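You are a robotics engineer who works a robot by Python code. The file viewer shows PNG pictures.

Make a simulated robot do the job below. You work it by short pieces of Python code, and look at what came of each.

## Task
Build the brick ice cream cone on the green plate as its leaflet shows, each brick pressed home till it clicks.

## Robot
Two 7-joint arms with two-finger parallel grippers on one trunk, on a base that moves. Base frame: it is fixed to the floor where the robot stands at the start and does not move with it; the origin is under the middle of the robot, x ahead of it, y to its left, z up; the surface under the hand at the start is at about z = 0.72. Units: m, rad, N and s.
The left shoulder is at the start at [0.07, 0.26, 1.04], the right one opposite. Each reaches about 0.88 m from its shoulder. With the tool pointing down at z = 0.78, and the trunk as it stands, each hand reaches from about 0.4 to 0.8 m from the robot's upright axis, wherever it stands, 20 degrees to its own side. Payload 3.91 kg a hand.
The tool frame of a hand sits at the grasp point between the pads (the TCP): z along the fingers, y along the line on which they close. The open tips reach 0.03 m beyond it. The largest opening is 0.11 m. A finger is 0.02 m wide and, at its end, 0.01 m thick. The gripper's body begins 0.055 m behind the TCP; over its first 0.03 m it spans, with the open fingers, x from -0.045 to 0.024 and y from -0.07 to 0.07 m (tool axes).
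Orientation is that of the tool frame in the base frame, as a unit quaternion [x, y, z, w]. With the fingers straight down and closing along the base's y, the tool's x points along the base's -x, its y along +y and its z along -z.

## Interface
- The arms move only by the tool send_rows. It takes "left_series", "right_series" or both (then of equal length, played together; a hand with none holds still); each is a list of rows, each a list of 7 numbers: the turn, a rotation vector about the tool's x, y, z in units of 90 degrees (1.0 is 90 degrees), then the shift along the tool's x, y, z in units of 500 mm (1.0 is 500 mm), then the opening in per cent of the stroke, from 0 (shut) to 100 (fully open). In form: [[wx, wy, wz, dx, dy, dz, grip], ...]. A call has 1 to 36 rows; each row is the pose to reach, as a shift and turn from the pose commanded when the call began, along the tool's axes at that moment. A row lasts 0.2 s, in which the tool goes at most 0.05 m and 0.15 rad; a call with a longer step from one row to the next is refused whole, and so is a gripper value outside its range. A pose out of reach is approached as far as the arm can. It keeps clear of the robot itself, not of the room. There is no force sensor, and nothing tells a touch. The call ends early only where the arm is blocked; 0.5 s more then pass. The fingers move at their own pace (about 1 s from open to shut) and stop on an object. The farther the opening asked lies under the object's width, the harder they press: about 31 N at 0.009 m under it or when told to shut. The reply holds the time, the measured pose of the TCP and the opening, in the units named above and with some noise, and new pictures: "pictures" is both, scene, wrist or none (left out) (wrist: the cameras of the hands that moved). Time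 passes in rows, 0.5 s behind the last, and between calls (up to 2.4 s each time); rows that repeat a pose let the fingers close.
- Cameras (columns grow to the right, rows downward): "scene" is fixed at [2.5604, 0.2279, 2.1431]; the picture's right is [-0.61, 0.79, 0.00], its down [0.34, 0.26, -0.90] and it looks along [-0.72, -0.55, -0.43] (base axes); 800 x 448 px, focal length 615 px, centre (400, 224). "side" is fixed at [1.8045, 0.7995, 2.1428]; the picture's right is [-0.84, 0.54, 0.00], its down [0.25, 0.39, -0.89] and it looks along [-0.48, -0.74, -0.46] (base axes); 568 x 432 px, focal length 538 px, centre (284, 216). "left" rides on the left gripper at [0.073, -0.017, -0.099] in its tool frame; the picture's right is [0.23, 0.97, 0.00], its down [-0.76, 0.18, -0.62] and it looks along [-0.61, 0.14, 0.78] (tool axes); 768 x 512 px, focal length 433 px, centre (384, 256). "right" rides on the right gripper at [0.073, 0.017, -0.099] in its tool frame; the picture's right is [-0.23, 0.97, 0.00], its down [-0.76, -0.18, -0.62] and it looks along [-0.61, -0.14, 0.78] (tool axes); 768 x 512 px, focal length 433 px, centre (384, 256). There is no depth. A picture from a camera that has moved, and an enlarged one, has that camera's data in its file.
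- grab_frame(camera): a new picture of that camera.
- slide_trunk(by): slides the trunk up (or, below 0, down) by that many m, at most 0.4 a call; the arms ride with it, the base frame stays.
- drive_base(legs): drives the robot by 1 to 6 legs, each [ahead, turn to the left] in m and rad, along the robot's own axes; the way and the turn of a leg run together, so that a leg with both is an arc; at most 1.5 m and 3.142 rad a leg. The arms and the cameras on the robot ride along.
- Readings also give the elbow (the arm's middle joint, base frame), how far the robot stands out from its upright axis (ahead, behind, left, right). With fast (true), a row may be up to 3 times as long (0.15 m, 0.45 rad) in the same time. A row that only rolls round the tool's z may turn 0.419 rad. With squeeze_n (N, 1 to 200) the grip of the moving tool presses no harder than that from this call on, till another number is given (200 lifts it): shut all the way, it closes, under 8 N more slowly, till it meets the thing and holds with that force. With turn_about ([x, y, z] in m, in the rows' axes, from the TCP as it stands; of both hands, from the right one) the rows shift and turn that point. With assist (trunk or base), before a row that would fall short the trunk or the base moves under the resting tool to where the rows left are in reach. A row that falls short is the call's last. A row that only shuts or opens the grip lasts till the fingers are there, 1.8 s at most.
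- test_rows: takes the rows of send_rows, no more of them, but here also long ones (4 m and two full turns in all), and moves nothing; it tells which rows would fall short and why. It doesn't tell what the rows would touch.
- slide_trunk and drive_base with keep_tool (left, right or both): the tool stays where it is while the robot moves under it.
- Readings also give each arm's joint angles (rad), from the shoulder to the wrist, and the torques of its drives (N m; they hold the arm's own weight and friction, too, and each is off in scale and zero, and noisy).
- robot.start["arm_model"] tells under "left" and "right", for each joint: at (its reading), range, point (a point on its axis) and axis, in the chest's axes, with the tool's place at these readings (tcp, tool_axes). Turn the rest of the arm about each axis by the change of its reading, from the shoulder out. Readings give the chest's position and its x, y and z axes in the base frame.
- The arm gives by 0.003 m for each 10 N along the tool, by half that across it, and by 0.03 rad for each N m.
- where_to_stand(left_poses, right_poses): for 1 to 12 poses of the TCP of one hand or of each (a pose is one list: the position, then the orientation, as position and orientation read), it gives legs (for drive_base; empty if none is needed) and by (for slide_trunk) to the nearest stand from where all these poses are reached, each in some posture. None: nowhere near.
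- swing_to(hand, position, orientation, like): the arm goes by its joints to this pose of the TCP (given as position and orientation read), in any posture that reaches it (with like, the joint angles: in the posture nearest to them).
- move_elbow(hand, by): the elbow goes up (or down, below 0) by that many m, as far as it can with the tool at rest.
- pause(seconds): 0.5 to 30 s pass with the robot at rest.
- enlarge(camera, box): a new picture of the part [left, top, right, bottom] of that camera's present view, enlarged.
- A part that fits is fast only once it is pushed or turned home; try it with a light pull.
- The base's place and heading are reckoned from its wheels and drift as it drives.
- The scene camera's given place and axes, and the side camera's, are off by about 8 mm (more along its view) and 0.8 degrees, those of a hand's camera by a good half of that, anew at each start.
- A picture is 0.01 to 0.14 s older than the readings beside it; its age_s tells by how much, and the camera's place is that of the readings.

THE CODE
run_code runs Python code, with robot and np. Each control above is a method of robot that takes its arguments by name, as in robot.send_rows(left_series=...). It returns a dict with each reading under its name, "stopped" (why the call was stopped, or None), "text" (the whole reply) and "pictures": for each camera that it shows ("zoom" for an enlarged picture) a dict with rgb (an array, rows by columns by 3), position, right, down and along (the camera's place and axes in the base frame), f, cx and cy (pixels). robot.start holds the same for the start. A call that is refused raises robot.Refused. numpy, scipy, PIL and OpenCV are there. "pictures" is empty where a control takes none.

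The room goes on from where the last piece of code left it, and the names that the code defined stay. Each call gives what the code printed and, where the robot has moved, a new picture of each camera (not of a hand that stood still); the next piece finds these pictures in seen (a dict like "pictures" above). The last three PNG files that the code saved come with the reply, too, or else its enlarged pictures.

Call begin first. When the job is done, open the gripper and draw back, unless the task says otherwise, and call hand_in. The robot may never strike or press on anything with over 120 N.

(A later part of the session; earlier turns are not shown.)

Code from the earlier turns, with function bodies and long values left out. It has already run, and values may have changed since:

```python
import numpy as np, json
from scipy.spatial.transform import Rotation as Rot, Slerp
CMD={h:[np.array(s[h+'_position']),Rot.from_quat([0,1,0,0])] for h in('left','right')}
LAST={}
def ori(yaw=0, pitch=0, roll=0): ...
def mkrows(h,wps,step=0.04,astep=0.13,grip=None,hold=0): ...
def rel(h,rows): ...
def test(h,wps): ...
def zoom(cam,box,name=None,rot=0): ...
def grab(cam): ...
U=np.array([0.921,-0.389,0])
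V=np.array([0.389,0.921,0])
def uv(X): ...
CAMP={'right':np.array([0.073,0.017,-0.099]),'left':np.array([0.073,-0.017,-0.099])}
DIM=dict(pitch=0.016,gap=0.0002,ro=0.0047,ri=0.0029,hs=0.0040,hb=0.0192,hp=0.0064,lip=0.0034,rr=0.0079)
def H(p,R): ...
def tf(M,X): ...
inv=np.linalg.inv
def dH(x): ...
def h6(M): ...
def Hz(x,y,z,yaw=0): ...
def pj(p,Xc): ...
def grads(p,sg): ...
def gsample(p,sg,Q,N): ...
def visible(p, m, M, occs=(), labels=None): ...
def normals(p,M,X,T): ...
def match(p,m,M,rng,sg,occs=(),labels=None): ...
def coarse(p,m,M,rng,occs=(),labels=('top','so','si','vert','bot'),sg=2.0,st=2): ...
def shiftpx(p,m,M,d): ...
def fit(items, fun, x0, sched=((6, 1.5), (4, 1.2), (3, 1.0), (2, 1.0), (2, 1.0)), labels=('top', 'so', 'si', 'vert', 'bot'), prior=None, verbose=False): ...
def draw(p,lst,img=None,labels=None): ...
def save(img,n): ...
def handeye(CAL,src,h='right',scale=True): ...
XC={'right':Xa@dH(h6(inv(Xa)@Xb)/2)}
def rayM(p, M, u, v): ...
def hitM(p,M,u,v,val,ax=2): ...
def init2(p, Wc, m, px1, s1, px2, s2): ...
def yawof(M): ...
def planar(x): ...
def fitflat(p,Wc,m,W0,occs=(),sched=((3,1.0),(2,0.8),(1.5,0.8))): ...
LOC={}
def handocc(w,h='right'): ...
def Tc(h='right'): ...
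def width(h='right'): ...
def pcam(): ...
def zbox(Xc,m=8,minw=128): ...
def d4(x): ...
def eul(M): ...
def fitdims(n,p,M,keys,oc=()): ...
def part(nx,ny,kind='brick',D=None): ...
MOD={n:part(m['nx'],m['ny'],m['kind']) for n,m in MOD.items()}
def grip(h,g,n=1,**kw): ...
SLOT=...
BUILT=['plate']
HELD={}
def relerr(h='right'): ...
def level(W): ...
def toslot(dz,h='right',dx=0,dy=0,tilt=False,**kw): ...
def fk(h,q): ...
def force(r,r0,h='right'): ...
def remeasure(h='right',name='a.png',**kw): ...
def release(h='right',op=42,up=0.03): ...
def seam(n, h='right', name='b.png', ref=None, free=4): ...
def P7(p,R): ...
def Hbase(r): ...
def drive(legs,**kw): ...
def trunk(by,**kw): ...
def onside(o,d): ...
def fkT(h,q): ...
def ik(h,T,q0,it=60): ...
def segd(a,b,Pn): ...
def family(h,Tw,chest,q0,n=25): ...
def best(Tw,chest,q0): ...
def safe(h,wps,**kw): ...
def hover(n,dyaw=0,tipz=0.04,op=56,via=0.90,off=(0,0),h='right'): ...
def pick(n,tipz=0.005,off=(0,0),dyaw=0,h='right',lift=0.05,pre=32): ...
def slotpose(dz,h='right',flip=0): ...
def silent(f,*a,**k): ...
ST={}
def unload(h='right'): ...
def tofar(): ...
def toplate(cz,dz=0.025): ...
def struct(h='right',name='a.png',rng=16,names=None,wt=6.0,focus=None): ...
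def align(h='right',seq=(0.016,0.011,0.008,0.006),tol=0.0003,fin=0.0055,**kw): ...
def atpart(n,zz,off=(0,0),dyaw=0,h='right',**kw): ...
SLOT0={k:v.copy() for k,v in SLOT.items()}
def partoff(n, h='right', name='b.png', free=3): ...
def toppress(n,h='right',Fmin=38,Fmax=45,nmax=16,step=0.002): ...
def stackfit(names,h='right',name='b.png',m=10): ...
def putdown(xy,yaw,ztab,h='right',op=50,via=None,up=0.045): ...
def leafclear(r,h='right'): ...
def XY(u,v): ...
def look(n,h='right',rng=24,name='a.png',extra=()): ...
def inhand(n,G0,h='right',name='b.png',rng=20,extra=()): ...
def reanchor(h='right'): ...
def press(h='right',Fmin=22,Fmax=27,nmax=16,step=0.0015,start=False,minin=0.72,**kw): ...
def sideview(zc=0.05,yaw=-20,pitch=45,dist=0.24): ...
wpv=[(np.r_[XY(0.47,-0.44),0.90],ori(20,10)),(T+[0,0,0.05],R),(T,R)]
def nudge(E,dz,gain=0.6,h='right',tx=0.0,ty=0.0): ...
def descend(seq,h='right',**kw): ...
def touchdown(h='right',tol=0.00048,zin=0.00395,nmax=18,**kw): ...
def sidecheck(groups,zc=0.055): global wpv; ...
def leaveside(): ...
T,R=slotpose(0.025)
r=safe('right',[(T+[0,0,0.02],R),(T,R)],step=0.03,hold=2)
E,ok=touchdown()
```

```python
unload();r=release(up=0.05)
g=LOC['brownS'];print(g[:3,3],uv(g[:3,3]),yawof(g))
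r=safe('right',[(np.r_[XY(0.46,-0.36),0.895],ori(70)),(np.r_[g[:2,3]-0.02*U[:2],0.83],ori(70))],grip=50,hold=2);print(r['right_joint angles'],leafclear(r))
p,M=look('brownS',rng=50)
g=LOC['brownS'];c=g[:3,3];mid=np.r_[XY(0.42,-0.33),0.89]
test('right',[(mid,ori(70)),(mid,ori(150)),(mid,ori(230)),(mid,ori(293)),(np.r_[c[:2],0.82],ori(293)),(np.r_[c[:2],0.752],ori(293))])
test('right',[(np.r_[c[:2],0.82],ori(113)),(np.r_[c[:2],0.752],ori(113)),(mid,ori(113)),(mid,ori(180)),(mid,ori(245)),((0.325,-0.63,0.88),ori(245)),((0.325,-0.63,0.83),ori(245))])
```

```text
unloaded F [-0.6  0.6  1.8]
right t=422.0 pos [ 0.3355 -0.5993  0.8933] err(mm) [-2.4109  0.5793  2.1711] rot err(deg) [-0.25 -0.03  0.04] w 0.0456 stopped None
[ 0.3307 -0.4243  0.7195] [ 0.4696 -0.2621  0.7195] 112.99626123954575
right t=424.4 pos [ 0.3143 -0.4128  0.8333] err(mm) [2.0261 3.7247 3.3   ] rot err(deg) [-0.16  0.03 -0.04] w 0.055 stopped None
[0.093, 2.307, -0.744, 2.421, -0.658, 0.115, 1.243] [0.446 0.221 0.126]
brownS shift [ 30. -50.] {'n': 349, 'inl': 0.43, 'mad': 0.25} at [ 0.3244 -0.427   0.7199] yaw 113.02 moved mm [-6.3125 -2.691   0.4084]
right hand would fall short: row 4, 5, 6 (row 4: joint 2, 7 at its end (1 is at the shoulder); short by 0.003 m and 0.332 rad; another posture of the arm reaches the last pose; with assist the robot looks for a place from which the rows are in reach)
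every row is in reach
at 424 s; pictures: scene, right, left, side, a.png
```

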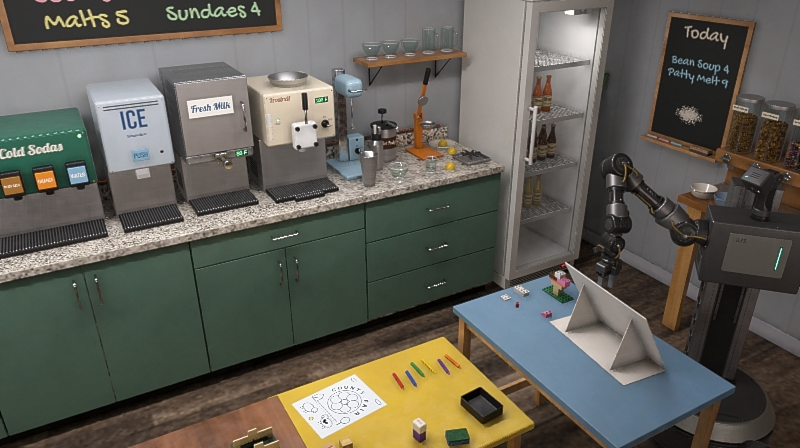

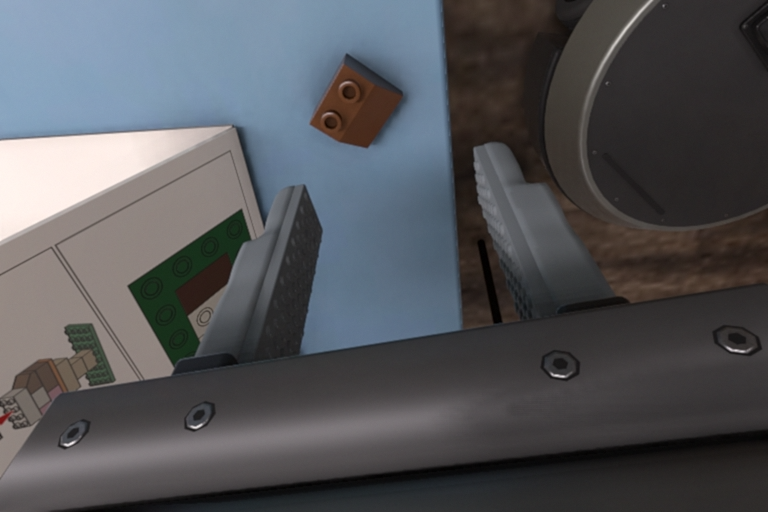

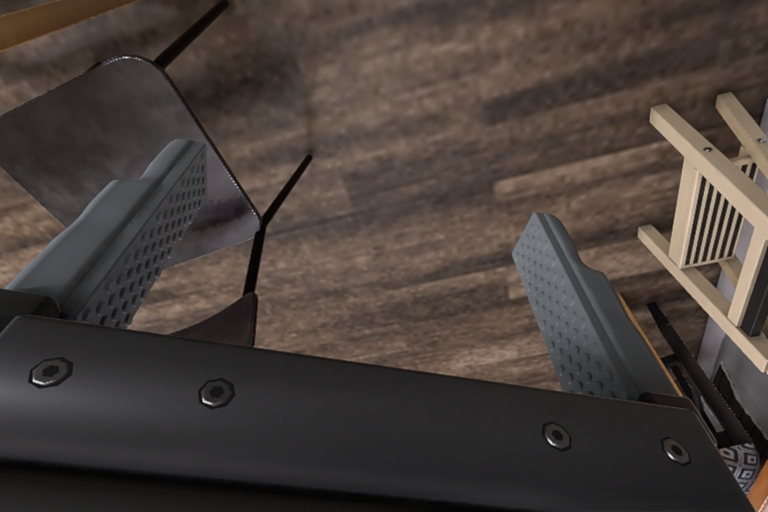

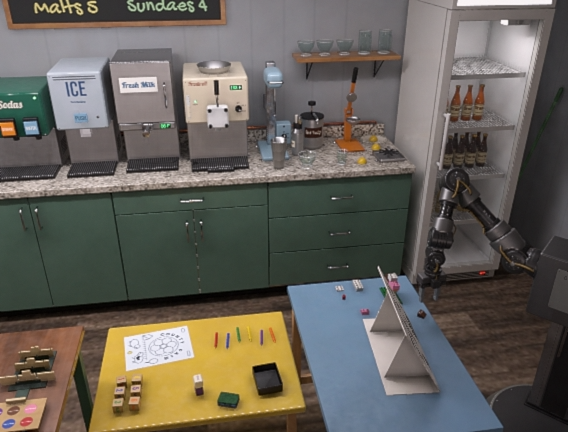

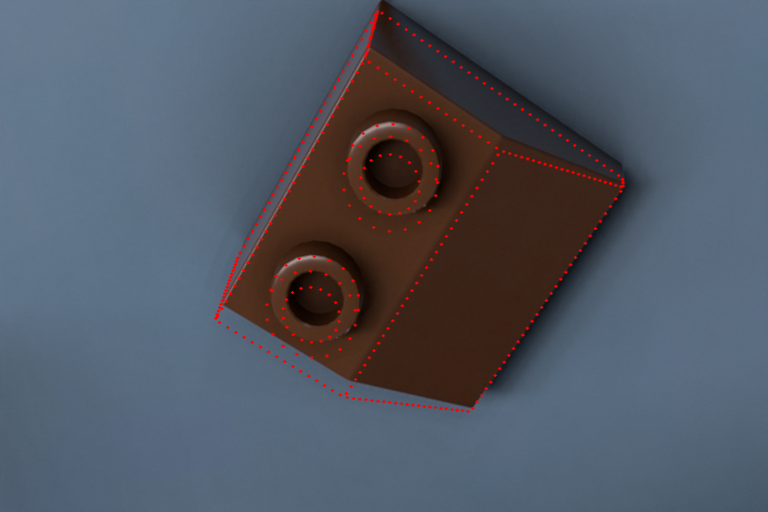

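```python
p,M=look('brownS',rng=30);p,M=look('brownS',rng=10)
D0,M2=fitdims('brownS',p,M,['lip'])
g=LOC['brownS'];print(uv(g[:3,3]))
Wc=Tc()@XC['right'];pf=grab('right');print('leaflet foot corner',uv(hitM(pf,Wc,232,126,g[2,3]+0.002)),uv(hitM(pf,Wc,262,220,g[2,3]+0.002)))
R=ori(113);print('camera at',uv(np.r_[g[:2,3],0.752]+R.apply(CAMP['right'])),'tower +end',uv(tf(LOC['plate'],[[0.048,0.016,0.0936]])[0]))
```

```text
brownS shift [  4. -14.] {'n': 349, 'inl': 0.53, 'mad': 0.58} at [ 0.3241 -0.427   0.7157] yaw 113.30 moved mm [-0.2342 -0.0002 -4.1951]
brownS shift [0. 0.] {'n': 349, 'inl': 0.52, 'mad': 0.63} at [ 0.3241 -0.427   0.7157] yaw 113.32 moved mm [-0.0043  0.0092 -0.0212]
{'lip': 6.64} 0.3637218157881313
[ 0.4646 -0.2672  0.7157]
leaflet foot corner [ 0.5294 -0.267   0.7177] [ 0.5345 -0.2107  0.7177]
camera at [ 0.5052 -0.3302  0.851 ] tower +end [ 0.5297 -0.373   0.8118]
at 424 s; pictures: a.png
```

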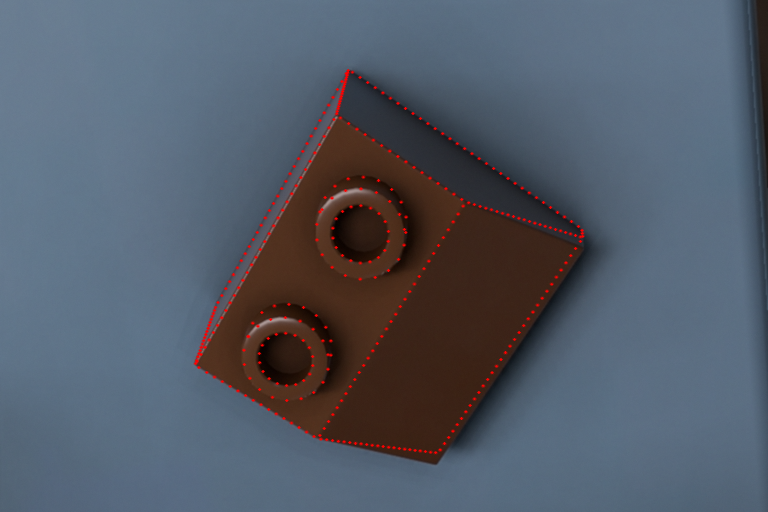

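```python
DIM['lip']=0.0065
for n in('pinkS','brownS'): MOD[n]=part(2,2,'slope')
p,M=look('brownS',rng=10)
r=hover('brownS',via=0.83,tipz=0.034,op=46,off=(-0.004,0));print(leafclear(r));p,M=look('brownS',rng=40)
D0,M2=fitdims('brownS',p,M,['lip'])
zoom('scene',[520,220,680,330],'b.png');zoom('side',[360,240,480,340],'c.png')
```

```text
brownS shift [0. 0.] {'n': 348, 'inl': 0.65, 'mad': 0.65} at [ 0.3241 -0.427   0.716 ] yaw 113.22 moved mm [-0.0903 -0.0408  0.3502]
right t=427.2 pos [ 0.3259 -0.4294  0.7816] err(mm) [ 0.2706  1.3035 -0.9   ] rot err(deg) [-0.1   0.06  0.04] w 0.0507 stopped None
elbow [0.197, -0.5127, 1.2253] q [0.059, 2.142, -0.771, 2.328, -0.702, 0.019, 0.421]
[0.4   0.18  0.086]
brownS shift [-18.  34.] {'n': 348, 'inl': 0.76, 'mad': 0.51} at [ 0.3253 -0.4252  0.7198] yaw 112.95 moved mm [1.2704 1.7889 3.7572]
{'lip': 6.97} 0.3223973843222526
at 427 s; pictures: scene, right, side, a.png, b.png, c.png
```

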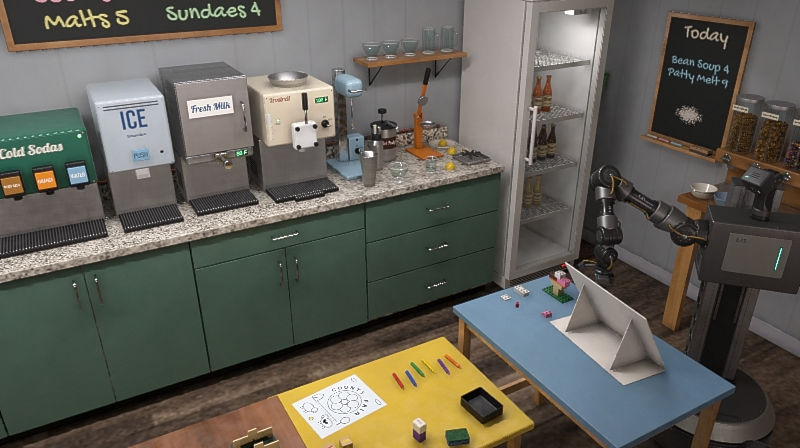

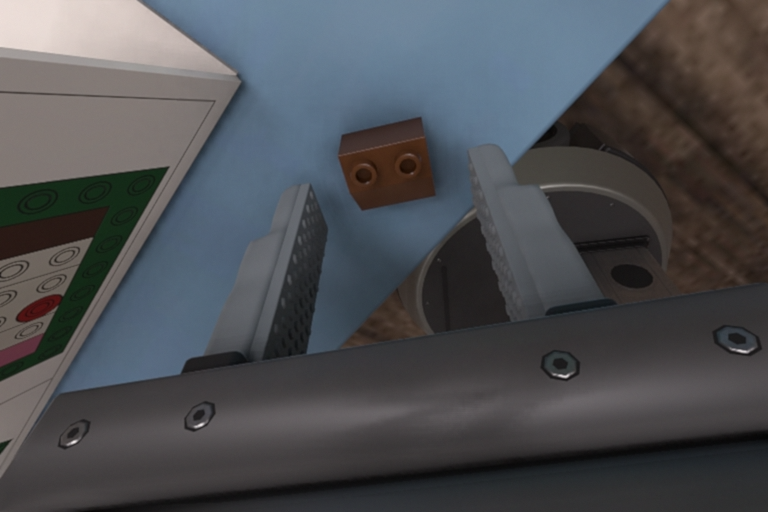

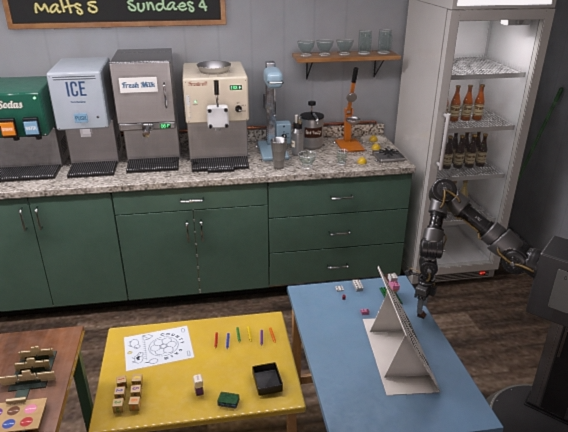

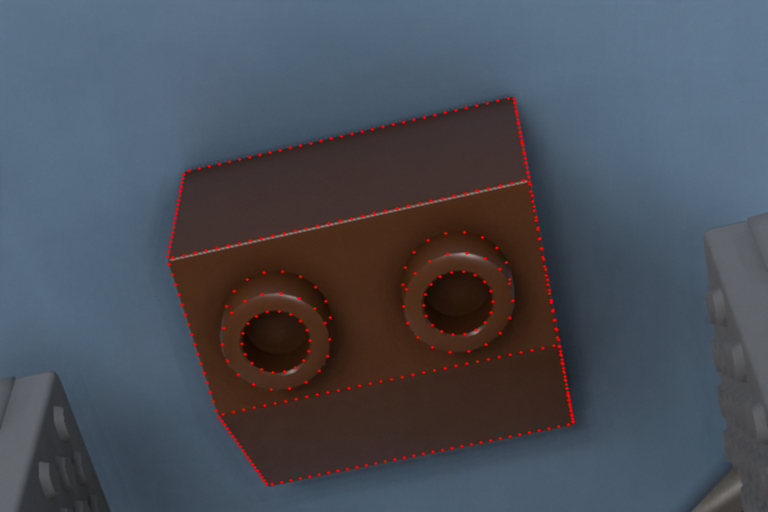

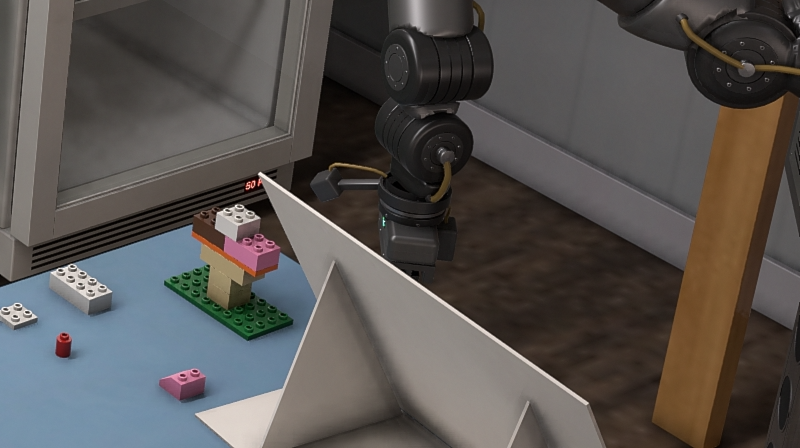

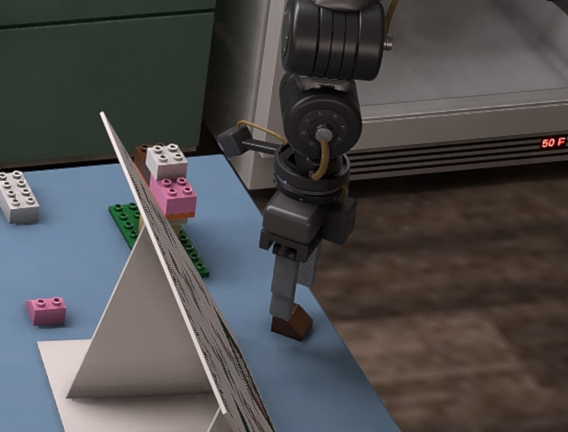

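```python
DIM['lip']=0.0069
for n in('pinkS','brownS'): MOD[n]=part(2,2,'slope')
G=pick('brownS',tipz=0.0038,off=(-0.003,0),lift=0.10)
T,R=slotpose(0.035);T=T-0.003*V
mid=np.r_[XY(0.43,-0.35),0.89]
r=safe('right',[(mid,ori(113)),(mid,ori(180)),(mid,R),(np.r_[T[:2],0.90],R),(T,R)],step=0.03,hold=2);print(r['right_joint angles'],leafclear(r))
struct(rng=14);E=relerr()
```

```text
brownS shift [-4. -6.] {'n': 316, 'inl': 0.9, 'mad': 0.41} at [ 0.3256 -0.4249  0.7182] yaw 113.23 moved mm [ 0.2296  0.3846 -1.5505]
brownS shift [-8. -4.] {'n': 314, 'inl': 0.78, 'mad': 0.5} at [ 0.3263 -0.425   0.7181] yaw 113.13 moved mm [ 0.7033 -0.172  -0.1178]
brownS shift [8. 4.] {'n': 312, 'inl': 0.82, 'mad': 0.51} at [ 0.3256 -0.4248  0.7182] yaw 113.08 moved mm [-0.6929  0.1799  0.068 ]
before closing, in tool mm [-2.4376  0.5665 32.732 ]
right t=431.5 pos [ 0.3259 -0.4253  0.7528] err(mm) [-1.1416  1.5651  1.8689] rot err(deg) [-0.   -0.    0.03] w 0.0307 stopped None
right t=433.5 pos [ 0.3263 -0.4239  0.8543] err(mm) [-0.7416  2.9651  3.3689] rot err(deg) [-0.   -0.    0.03] w 0.0307 stopped None
brownS in hand: shift [-4. -6.] {'n': 250, 'inl': 0.73, 'mad': 0.45} pos(tool) mm [-1.9012  0.17   32.9844] eul [0.4638 0.6157 0.947 ]
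right t=440.1 pos [ 0.3232 -0.6276  0.8784] err(mm) [-0.6838  2.2963  2.8224] rot err(deg) [-0.19 -0.12 -0.08] w 0.0307 stopped None
[0.428, 2.222, -1.051, 1.712, -0.963, 0.503, -2.552] [0.464 0.237 0.194]
 struct: shift [0. 8.] {'n': 703, 'inl': 0.9, 'mad': 0.4} at [ 0.3369 -0.6004  0.7179] eul [ 0.28 -0.33 65.91]
 >> brownS vs slot: mm [ 1.45 -0.28 35.33] deg [ 0.74  0.29 -0.21]
at 440 s; pictures: scene, right, side, b.png, a.png
```

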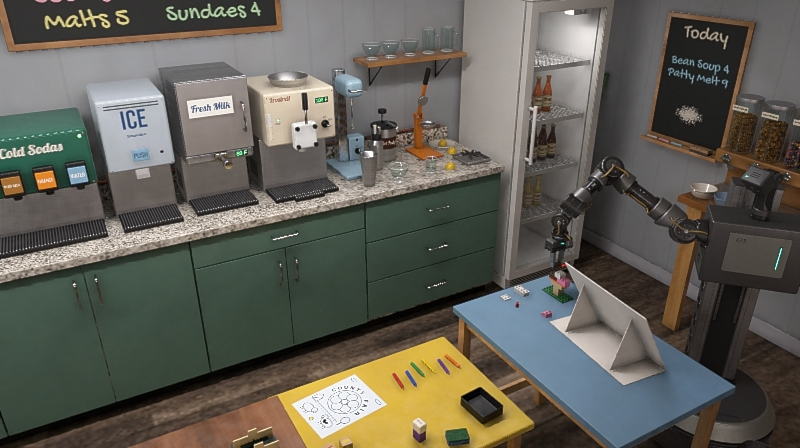

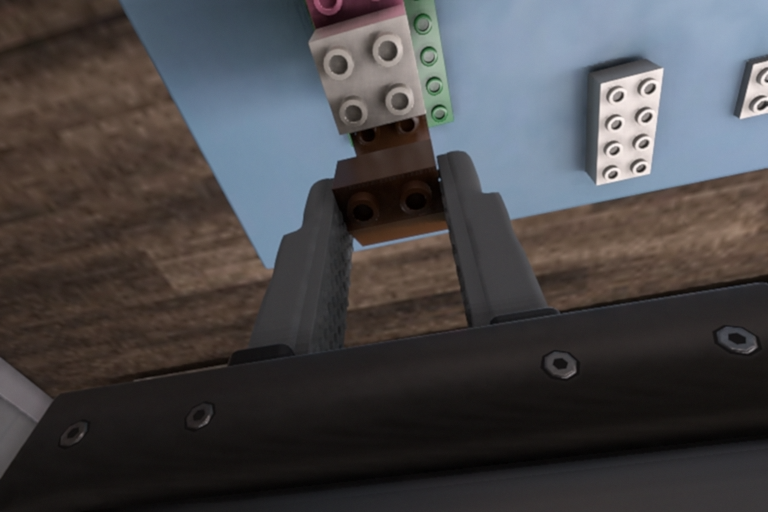

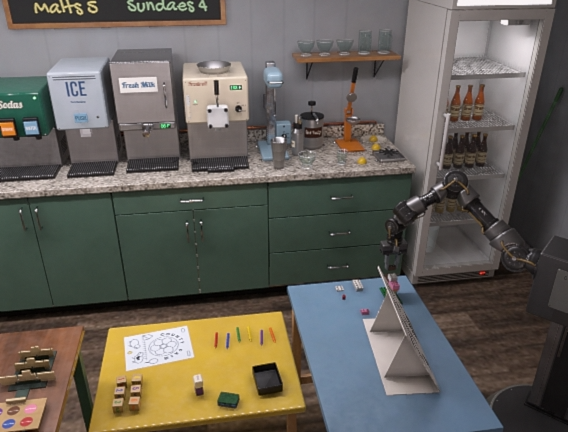

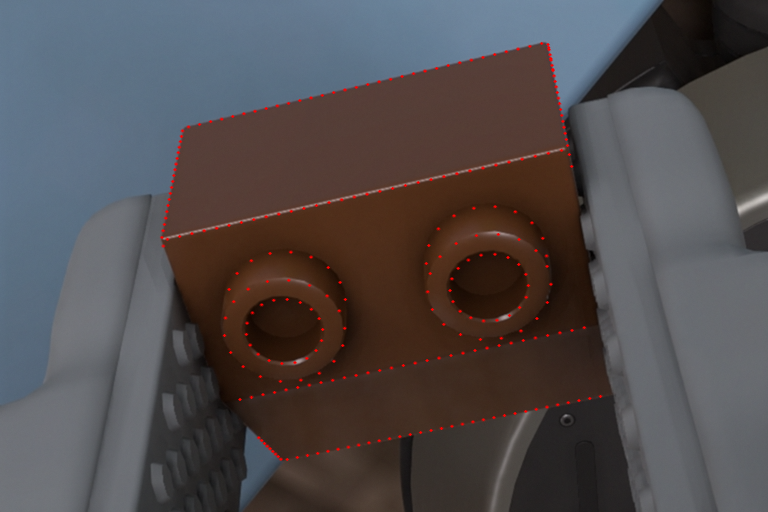

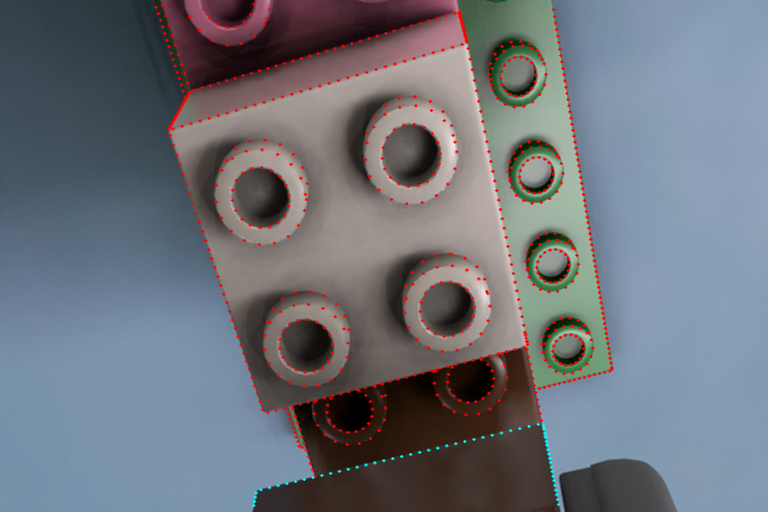

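```python
def socc(h='right'):
    M=inv(Tc(h)@XC[h])@LOC['plate'];return [(MOD[k],M@SLOT[k]) for k in BUILT]
def inhand2(h='right',name='b.png',wt=1.0):
    # refit the held part, held to its last pose by a soft prior, with the tower as an occluder
    n,G0=HELD[h];m=MOD[n];M=inv(XC[h])@G0;oc=handocc(width(h),h)+socc(h)
    p=zoom(h,zbox(tf(M,m['X']),12));piv=Hz(0,0,m['h']);pi_=inv(piv)
    pr=lambda x:np.repeat(np.r_[x[:3]*1000*[1,4,1],np.degrees(x[3:])*[6,2,2]],10)*wt/np.sqrt(10)
    x,info=fit([(p,m,oc)],lambda x:[M@piv@dH(x)@pi_],np.zeros(6),sched=((8,1.6),(4,1.2),(3,1),(2,1)),prior=pr);M=M@piv@dH(x)@pi_
    G=XC[h]@M;print(n,'in hand',info,'pos(tool) mm',G[:3,3]*1000,'eul',eul(H((0,0,0),Rot.from_quat([0,1,0,0]))@G))
    if name: save(draw(p,[(m,M,oc,(255,0,0))]),name)
    return G
def remeasure(h='right',name='a.png',**kw):
    n,G=HELD[h];HELD[h]=(n,inhand2(h));struct(h,name=name,**kw);return relerr(h)
def descend(seq,h='right',**kw):
    E=silent(relerr,h)
    for i,(dz,tx) in enumerate(seq):
        nudge(E,dz,0.7,h,tx);silent(struct,h,**kw);print(LAST['out'].split('at')[0],end='');E=relerr(h)
    return E
HELD['right']=('brownS',inhand('brownS',HELD['right'][1],rng=6));E=remeasure()
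E=descend([(0.028,0.002),(0.024,0.002)])
if E[0,3]>0.0008:
    E=descend([(0.015,0.0018),(0.009,0.001),(0.0065,0.0005)])
    E,ok=touchdown()
```

```text
brownS in hand: shift [0. 0.] {'n': 252, 'inl': 0.78, 'mad': 0.45} pos(tool) mm [-1.7501  0.2055 32.7673] eul [0.545  0.1754 1.0132]
brownS in hand {'n': 252, 'inl': 0.77, 'mad': 0.45} pos(tool) mm [-1.75    0.2046 32.7671] eul [0.5313 0.1791 1.0079]
 struct: shift [0. 0.] {'n': 701, 'inl': 0.89, 'mad': 0.4} at [ 0.3369 -0.6004  0.7179] eul [ 0.28 -0.33 65.91]
 >> brownS vs slot: mm [ 1.31 -0.25 35.52] deg [ 0.81 -0.15 -0.14]
 struct: shift [ 4. -4.] {'n': 696, 'inl': 0.86, 'mad': 0.45}  >> brownS vs slot: mm [ 2.39 -0.63 27.27] deg [ 0.76 -0.09 -0.14]
 struct: shift [-2. -8.] {'n': 683, 'inl': 0.86, 'mad': 0.43}  >> brownS vs slot: mm [ 2.84 -0.07 24.56] deg [ 0.81 -0.1  -0.2 ]
 struct: shift [6. 6.] {'n': 648, 'inl': 0.87, 'mad': 0.45}  >> brownS vs slot: mm [ 1.08 -0.29 15.59] deg [ 0.84 -0.13 -0.18]
 struct: shift [-2.  2.] {'n': 664, 'inl': 0.87, 'mad': 0.44}  >> brownS vs slot: mm [0.91 0.38 8.73] deg [ 0.79 -0.08 -0.13]
 struct: shift [ -2. -14.] {'n': 645, 'inl': 0.88, 'mad': 0.42}  >> brownS vs slot: mm [ 1.91 -0.11  6.86] deg [ 0.82 -0.11 -0.15]
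td off [1.53 0.36 5.04] deg [ 0.65 -0.02 -0.46] F [-0.2  0.8  0.7] sink -0.5
td off [ 0.35 -0.    5.62] deg [ 0.55  0.02 -0.48] F [ 0.4  0.4 -0.3] sink 0.4
td off [-0.65 -0.28  5.83] deg [ 0.85  0.01 -0.29] F [-0.4  0.4  0.4] sink -0.1
td off [ 0.14 -0.2   4.48] deg [ 0.6   0.03 -0.05] F [-0.3  1.1  0.2] sink 0.4
td off [ 0.51 -0.13  2.78] deg [ 0.55 -0.02 -0.01] F [ 0.6  0.5 -1.4] sink -0.5
entered
at 446 s; pictures: scene, right, side, b.png, a.png
```

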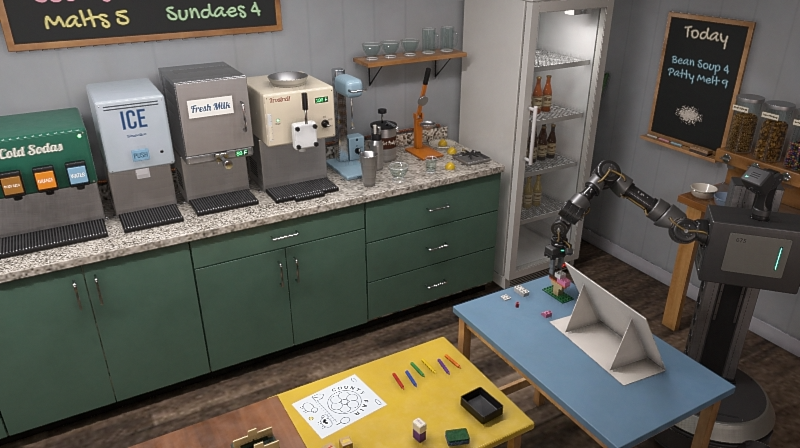

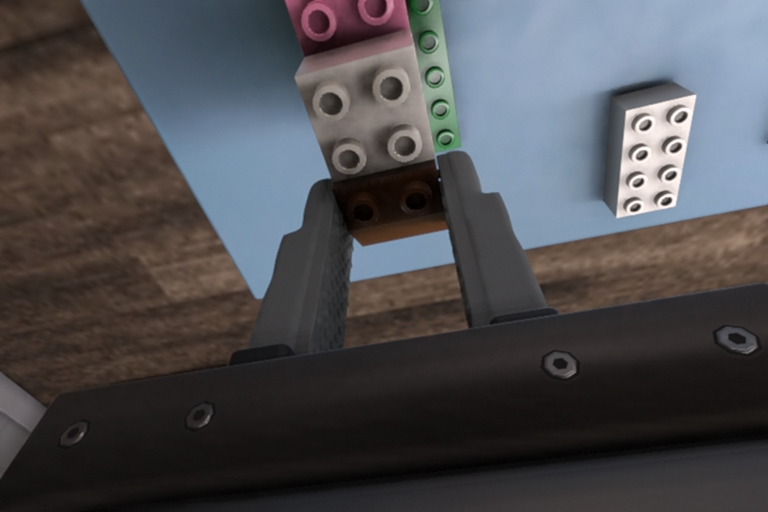

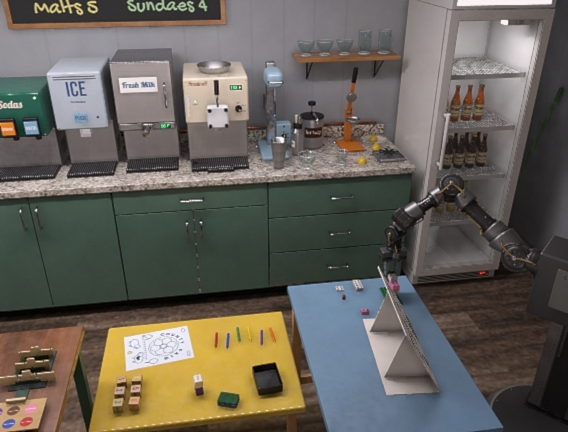

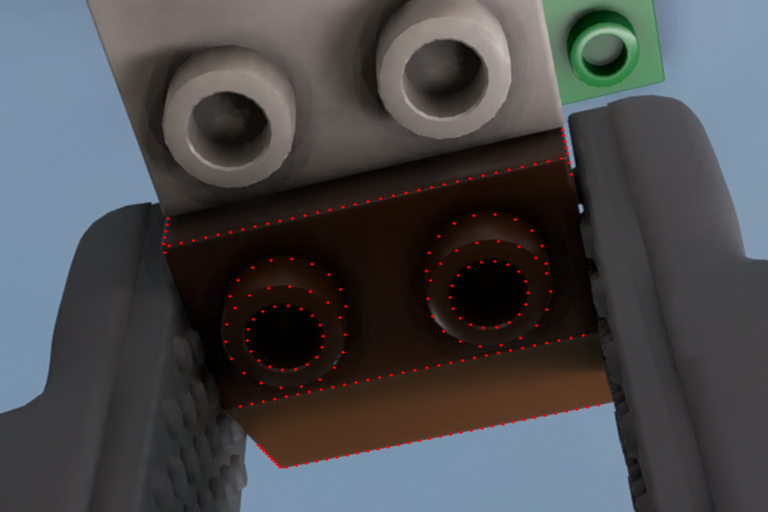

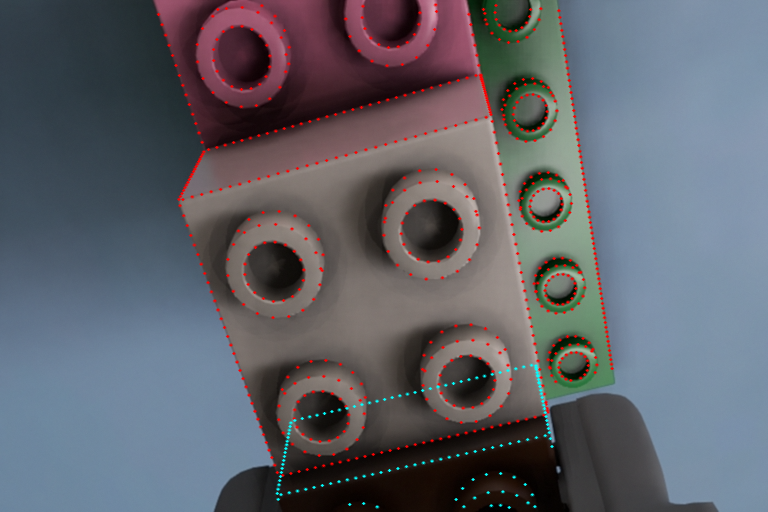

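```python
HELD['right']=('brownS',ST['G0'].copy())
FIXG={'on':True}
def remeasure(h='right',name='a.png',**kw):
    n,G=HELD[h];G2=inhand2(h)
    if not FIXG['on']: HELD[h]=(n,G2)
    struct(h,name=name,**kw);return relerr(h)
E=remeasure()
E=press(Fmin=15,Fmax=17,step=0.001,nmax=12,minin=0.6)
```

```text
brownS in hand {'n': 187, 'inl': 0.63, 'mad': 0.36} pos(tool) mm [-2.2579  0.0647 33.4589] eul [0.3374 0.327  0.7048]
 struct: shift [0. 0.] {'n': 650, 'inl': 0.86, 'mad': 0.44} at [ 0.3376 -0.6002  0.7178] eul [ 0.29 -0.32 65.69]
 >> brownS vs slot: mm [-0.08  0.06  3.59] deg [ 0.82 -0.15  0.32]
cmd 3.1 F [0.3 0.9 2.6] off mm [-0.09  0.06  3.39] deg [ 0.87 -0.23  0.3 ] slip 0.0 plate eul [ 0.35 -0.41 65.72] [0.61, 0.86]
cmd 2.1 F [-1.4  0.4  4.5] off mm [-0.09  0.07  3.15] deg [ 0.83 -0.37  0.3 ] slip 0.0 plate eul [ 0.3  -0.55 65.71] [0.6, 0.86]
cmd 1.1 F [-0.9  0.4  7.3] off mm [-0.11  0.07  3.01] deg [ 0.84 -0.48  0.25] slip 0.0 plate eul [ 0.31 -0.65 65.77] [0.59, 0.86]
cmd 0.1 F [-1.3  0.3  5.4] off mm [-0.12  0.07  3.01] deg [ 0.85 -0.49  0.25] slip 0.0 plate eul [ 0.32 -0.67 65.76] [0.65, 0.86]
cmd -0.9 F [-1.4 -0.   8. ] off mm [-0.11  0.06  2.81] deg [ 0.88 -0.55  0.25] slip 0.0 plate eul [ 0.35 -0.73 65.77] [0.64, 0.86]
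cmd -1.9 F [0.3 0.4 8.7] off mm [-0.11  0.04  2.48] deg [ 0.94 -0.67  0.26] slip 0.0 plate eul [ 0.41 -0.85 65.76] [0.59, 0.86]
cmd -2.9 F [1.3 0.3 7.9] off mm [-0.07  0.05  0.45] deg [ 0.92 -0.84  0.26] slip 0.0 plate eul [ 0.4  -1.02 65.75] [0.46, 0.85]
cmd -3.9 F [-2.2 -0.  11.1] off mm [-0.08  0.06  0.21] deg [ 0.91 -0.95  0.24] slip 0.0 plate eul [ 0.38 -1.13 65.77] [0.69, 0.84]
cmd -4.9 F [-1.8  0.1 10.5] off mm [-0.08  0.06  0.19] deg [ 0.88 -0.96  0.25] slip 0.0 plate eul [ 0.35 -1.13 65.77] [0.7, 0.85]
cmd -5.9 F [-1.   0.  12.4] off mm [-0.08  0.06  0.18] deg [ 0.87 -0.95  0.25] slip 0.0 plate eul [ 0.35 -1.12 65.76] [0.68, 0.85]
cmd -6.9 F [ 1.1  0.4 13.7] off mm [-0.06  0.07  0.08] deg [ 0.84 -0.91  0.31] slip 0.0 plate eul [ 0.32 -1.09 65.71] [0.72, 0.85]
cmd -7.9 F [ 0.3  0.2 17.2] off mm [-0.04  0.07  0.01] deg [ 0.84 -0.92  0.35] slip 0.0 plate eul [ 0.31 -1.1  65.67] [0.73, 0.84]
at 452 s; pictures: scene, right, side, b.png, a.png
```

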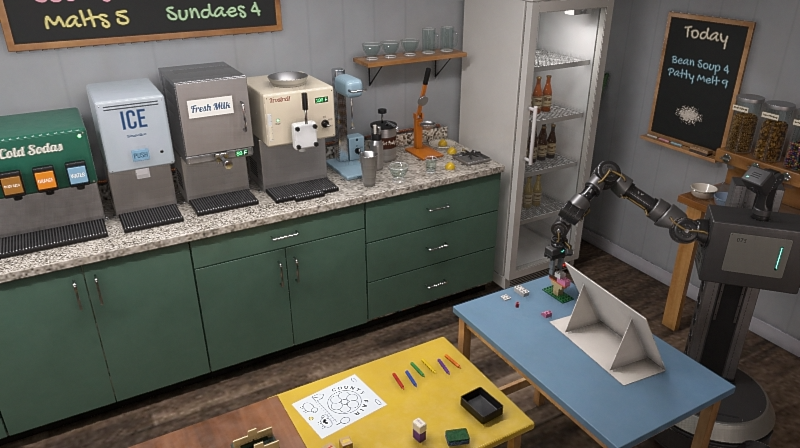

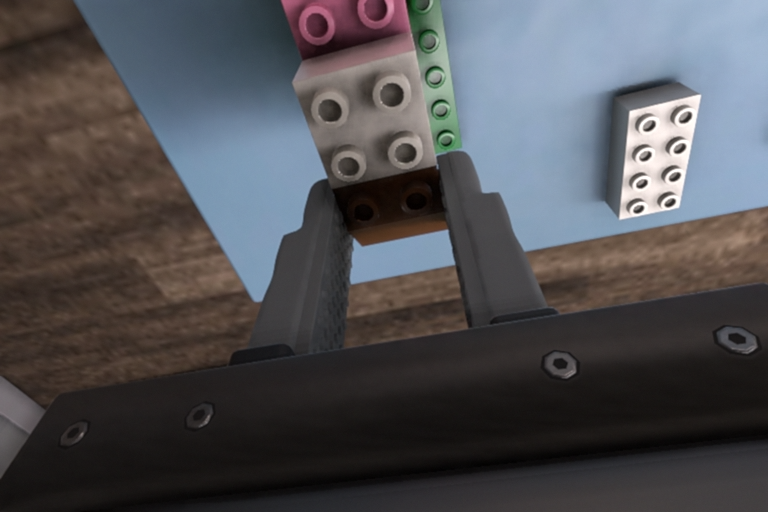

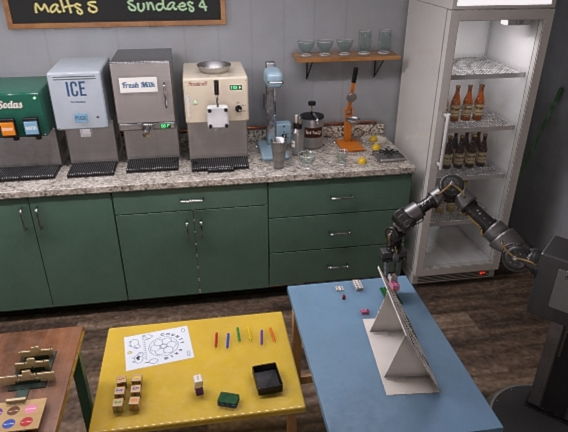

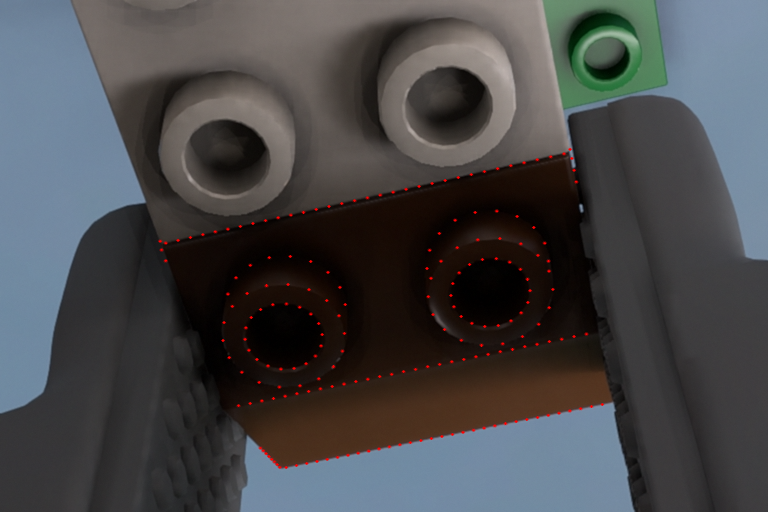

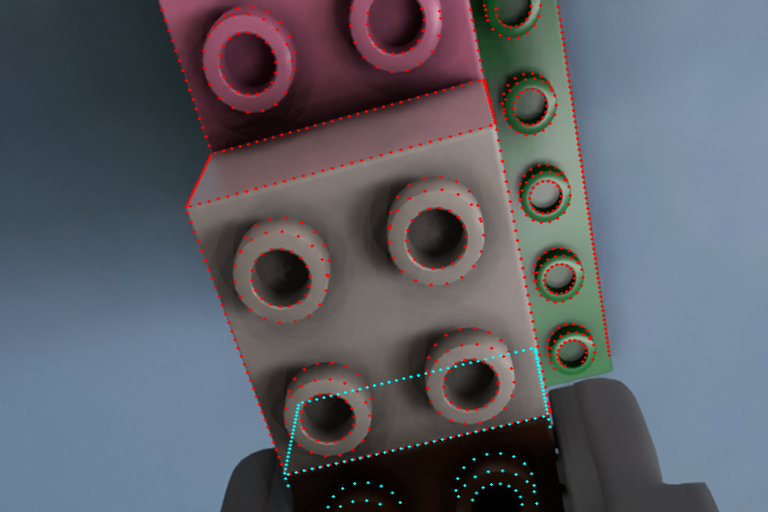

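```python
unload();silent(struct);print(eul(LOC['plate']))
r=release(up=0.055);struct(name='c.png');print(eul(LOC['plate']))
mid=np.r_[XY(0.45,-0.43),0.905]
r=safe('right',[(mid,ori(245)),(mid,ori(160)),(mid,ori(70))],quiet=True)
sidecheck([BUILT,['pink23','brown23','white22','brownS']],zc=0.06)
```

```text
unloaded F [-0.2  0.8  1.3]
[ 0.2386 -1.0694 65.664 ]
right t=455.4 pos [ 0.3239 -0.6251  0.8958] err(mm) [-1.3932  3.1847  1.7019] rot err(deg) [-0.41  0.01  0.08] w 0.0457 stopped None
 struct: shift [4. 4.] {'n': 857, 'inl': 0.82, 'mad': 0.4} at [ 0.3387 -0.6     0.7184] eul [ 0.11 -1.08 65.56]
[ 0.1137 -1.0781 65.5551]
Traceback (most recent call last):
  File "code95", line 5, in <module>
    sidecheck([BUILT,['pink23','brown23','white22','brownS']],zc=0.06)
    ~~~~~~~~~^^^^^^^^^^^^^^^^^^^^^^^^^^^^^^^^^^^^^^^^^^^^^^^^^^^^^^^^^
  File "code85", line 6, in sidecheck
    r=safe('right',[(np.r_[CMD['right'][0][:2],z],None)]+wpv,step=0.03,hold=2,grip=100)
  File "code39", line 5, in safe
    if 'every row is in reach' not in t: raise RuntimeError(t)
                                         ^^^^^^^^^^^^^^^^^^^^^
RuntimeError: right hand would fall short: row 15, 16, 17, 18, 19 (row 15: joint 2, 5 at its end (1 is at the shoulder); short by 0.004 m and 0.052 rad; another posture of the arm reaches the last pose; with assist the robot looks for a place from which the rows are in reach)
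at 462 s; pictures: scene, right, side, a.png, c.png
```

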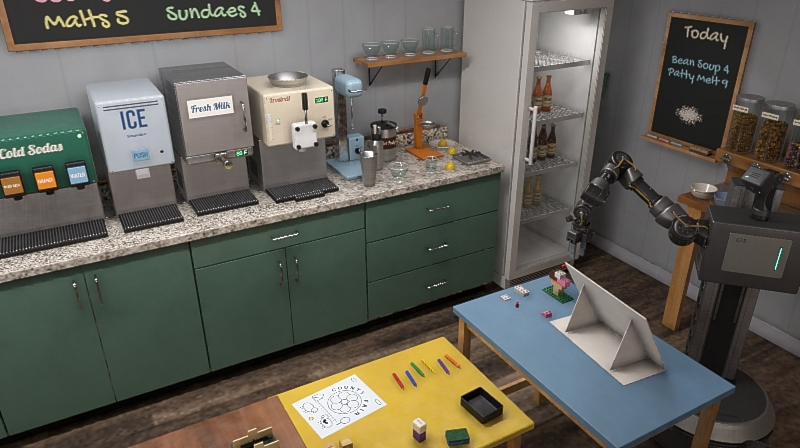

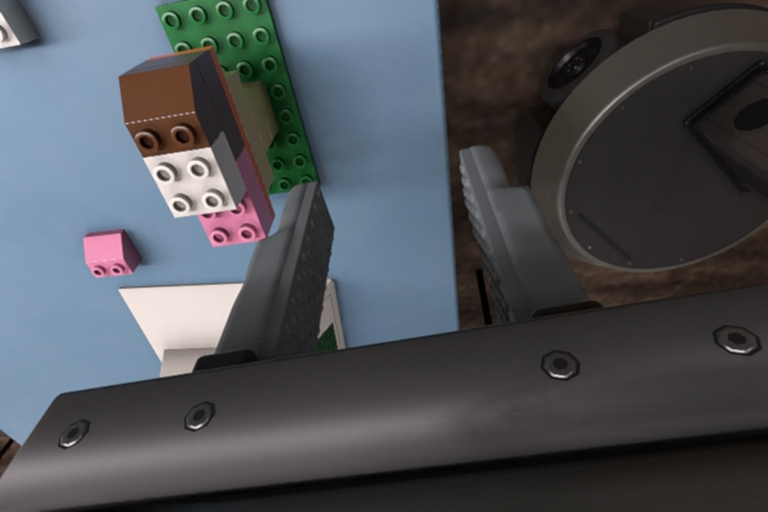

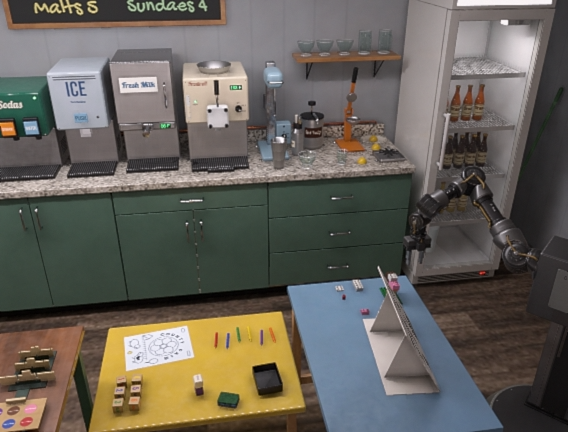

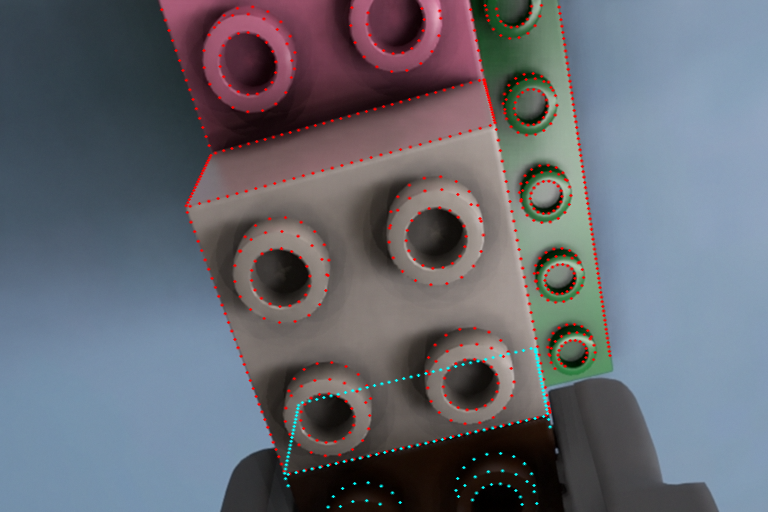

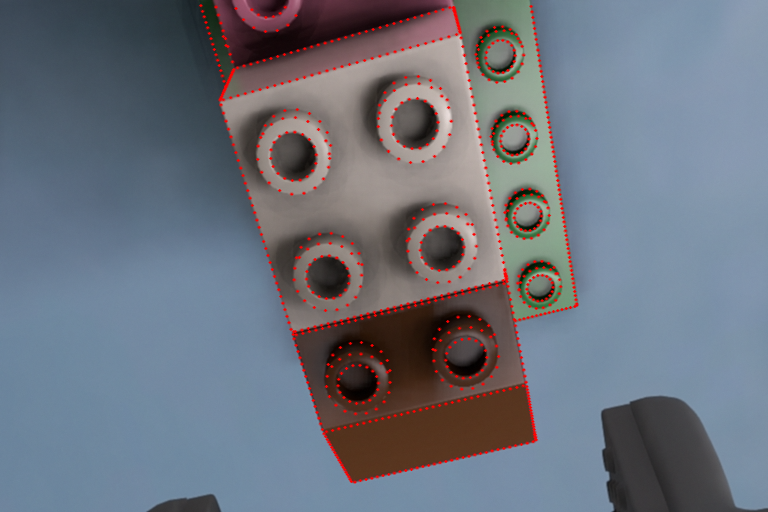

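```python
print(LAST['r']['right_joint angles'],LAST['r']['right_elbow'])
for yaw,pitch in((-20,35),(-10,40),(0,45),(-5,38)):
    T,R=sideview(0.06,yaw,pitch)
    w_=[(np.r_[XY(0.46,-0.44),0.905],ori(20,10)),(T+[0,0,0.04],R),(T,R)]
    rows=mkrows('right',w_,step=0.03);print(yaw,pitch,robot.test_rows(right_series=rel('right',rows[:36]))['text'][:110])
```

```text
[0.785, 2.37, -1.07, 2.056, -1.211, 0.415, 0.565] [0.0124, -0.5227, 1.2288]
-20 35 every row is in reach
-10 40 right hand would fall short: row 13, 14, 15 (row 13: joint 2, 5 at its end (1 is at the shoulder); short by 0.
0 45 right hand would fall short: row 13, 14, 15 (row 13: joint 2, 5 at its end (1 is at the shoulder); short by 0.
-5 38 right hand would fall short: row 14, 15 (row 14: joint 2, 5 at its end (1 is at the shoulder); short by 0.01 m
at 462 s; pictures: scene, side
```

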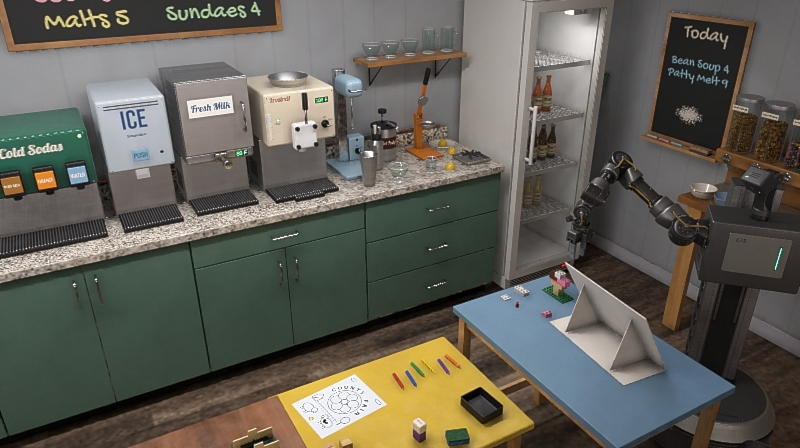

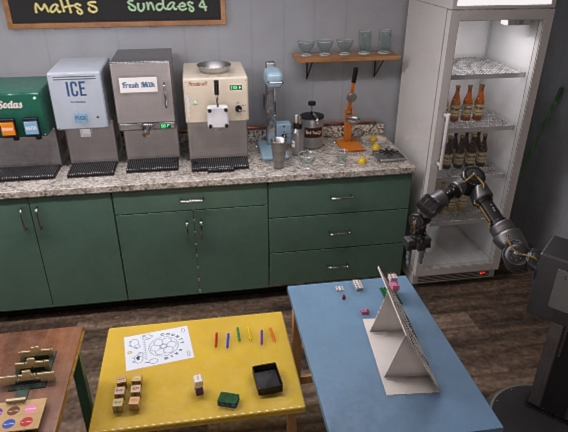

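```python
def stackfit(names,h='right',name='b.png',m=10):
    Wc=Tc(h)@XC[h];M=inv(Wc)@LOC['plate'];oc0=handocc(width(h),h)
    p=zoom(h,zbox(np.vstack([tf(M@SLOT0[n],MOD[n]['X']) for n in names]),m))
    its=[(p,MOD[k],oc0+[(MOD[j],M@SLOT0[j]) for j in BUILT if j!=k]) for k in names]
    piv=SLOT0[names[len(names)//2]];pi_=inv(piv)
    def loc(k,y): # shift along the plate's x, rise, lean about the plate's y
        c=Hz(*SLOT0[k][:3,3]);return c@dH(np.r_[y[0],0,y[1],0,y[2],0])@inv(c)@SLOT0[k]
    fun=lambda x:[M@piv@dH(x[:6])@pi_@(SLOT0[k] if i==0 else loc(k,x[3+3*i:6+3*i])) for i,k in enumerate(names)]
    x,info=fit(its,fun,np.zeros(3+3*len(names)),sched=((8,1.6),(6,1.5),(4,1.2),(3,1),(2,1),(2,1)))
    print(info,'(dx mm, dz mm, lean deg) vs',names[0],{k:(round(float(x[6+3*i])*1000,2),round(float(x[7+3*i])*1000,2),round(float(np.degrees(x[8+3*i])),2)) for i,k in enumerate(names[1:])})
    im=np.rot90(p['rgb'],2).astype(np.float32)/255
    save((im**0.75*255).astype(np.uint8),name);return p
def sidecheck(groups,zc=0.06,yaw=-20,pitch=35,dist=0.24):
    global wpv
    T,R=sideview(zc,yaw,pitch,dist);z=max(CMD['right'][0][2],0.905)
    wpv=[(np.r_[XY(0.46,-0.44),z],ori(20,10)),(T+[0,0,0.04],R),(T,R)]
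    r=safe('right',wpv,step=0.03,hold=2,grip=100)
    struct(rng=14,wt=0,name=None)
    for g_,nm in zip(groups,'abc'): stackfit(g_,name=nm+'.png')
sidecheck([BUILT,['orange','pink23','brown23','white22','brownS']])
M=inv(Tc()@XC['right'])@LOC['plate']
p=zoom('right',zbox(np.vstack([tf(M@SLOT0[n],MOD[n]['X']) for n in('tanA','tanB')]),12))
save(((np.rot90(p['rgb'],2)/255.)**0.7*255).astype(np.uint8),'c.png')
```

```text
right t=465.3 pos [ 0.2488 -0.5539  0.8447] err(mm) [-1.1258  2.8894  1.8231] rot err(deg) [-0.04  0.01 -0.18] w 0.1098 stopped None
 struct: shift [0. 0.] {'n': 3020, 'inl': 0.67, 'mad': 0.65} at [ 0.3385 -0.6007  0.7186] eul [ 0.2  -0.42 66.27]
{'n': 3021, 'inl': 0.81, 'mad': 0.43} (dx mm, dz mm, lean deg) vs plate {'tanA': (0.3, -0.09, -0.22), 'tanB': (-0.07, 0.49, -0.41), 'tan24': (-0.15, 0.41, -0.89), 'orange': (-0.57, 0.29, -0.94), 'pink23': (-0.64, 0.66, -1.0), 'brown23': (-0.26, -0.23, -0.99), 'white22': (-0.76, 0.22, -1.38), 'brownS': (-0.7, -0.01, 0.29)}
{'n': 1289, 'inl': 0.73, 'mad': 0.44} (dx mm, dz mm, lean deg) vs orange {'pink23': (0.13, -0.15, 0.1), 'brown23': (0.64, 0.01, 0.21), 'white22': (0.44, -0.08, 0.01), 'brownS': (0.68, 0.33, 1.37)}
at 465 s; pictures: scene, right, side, a.png, b.png, c.png
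```

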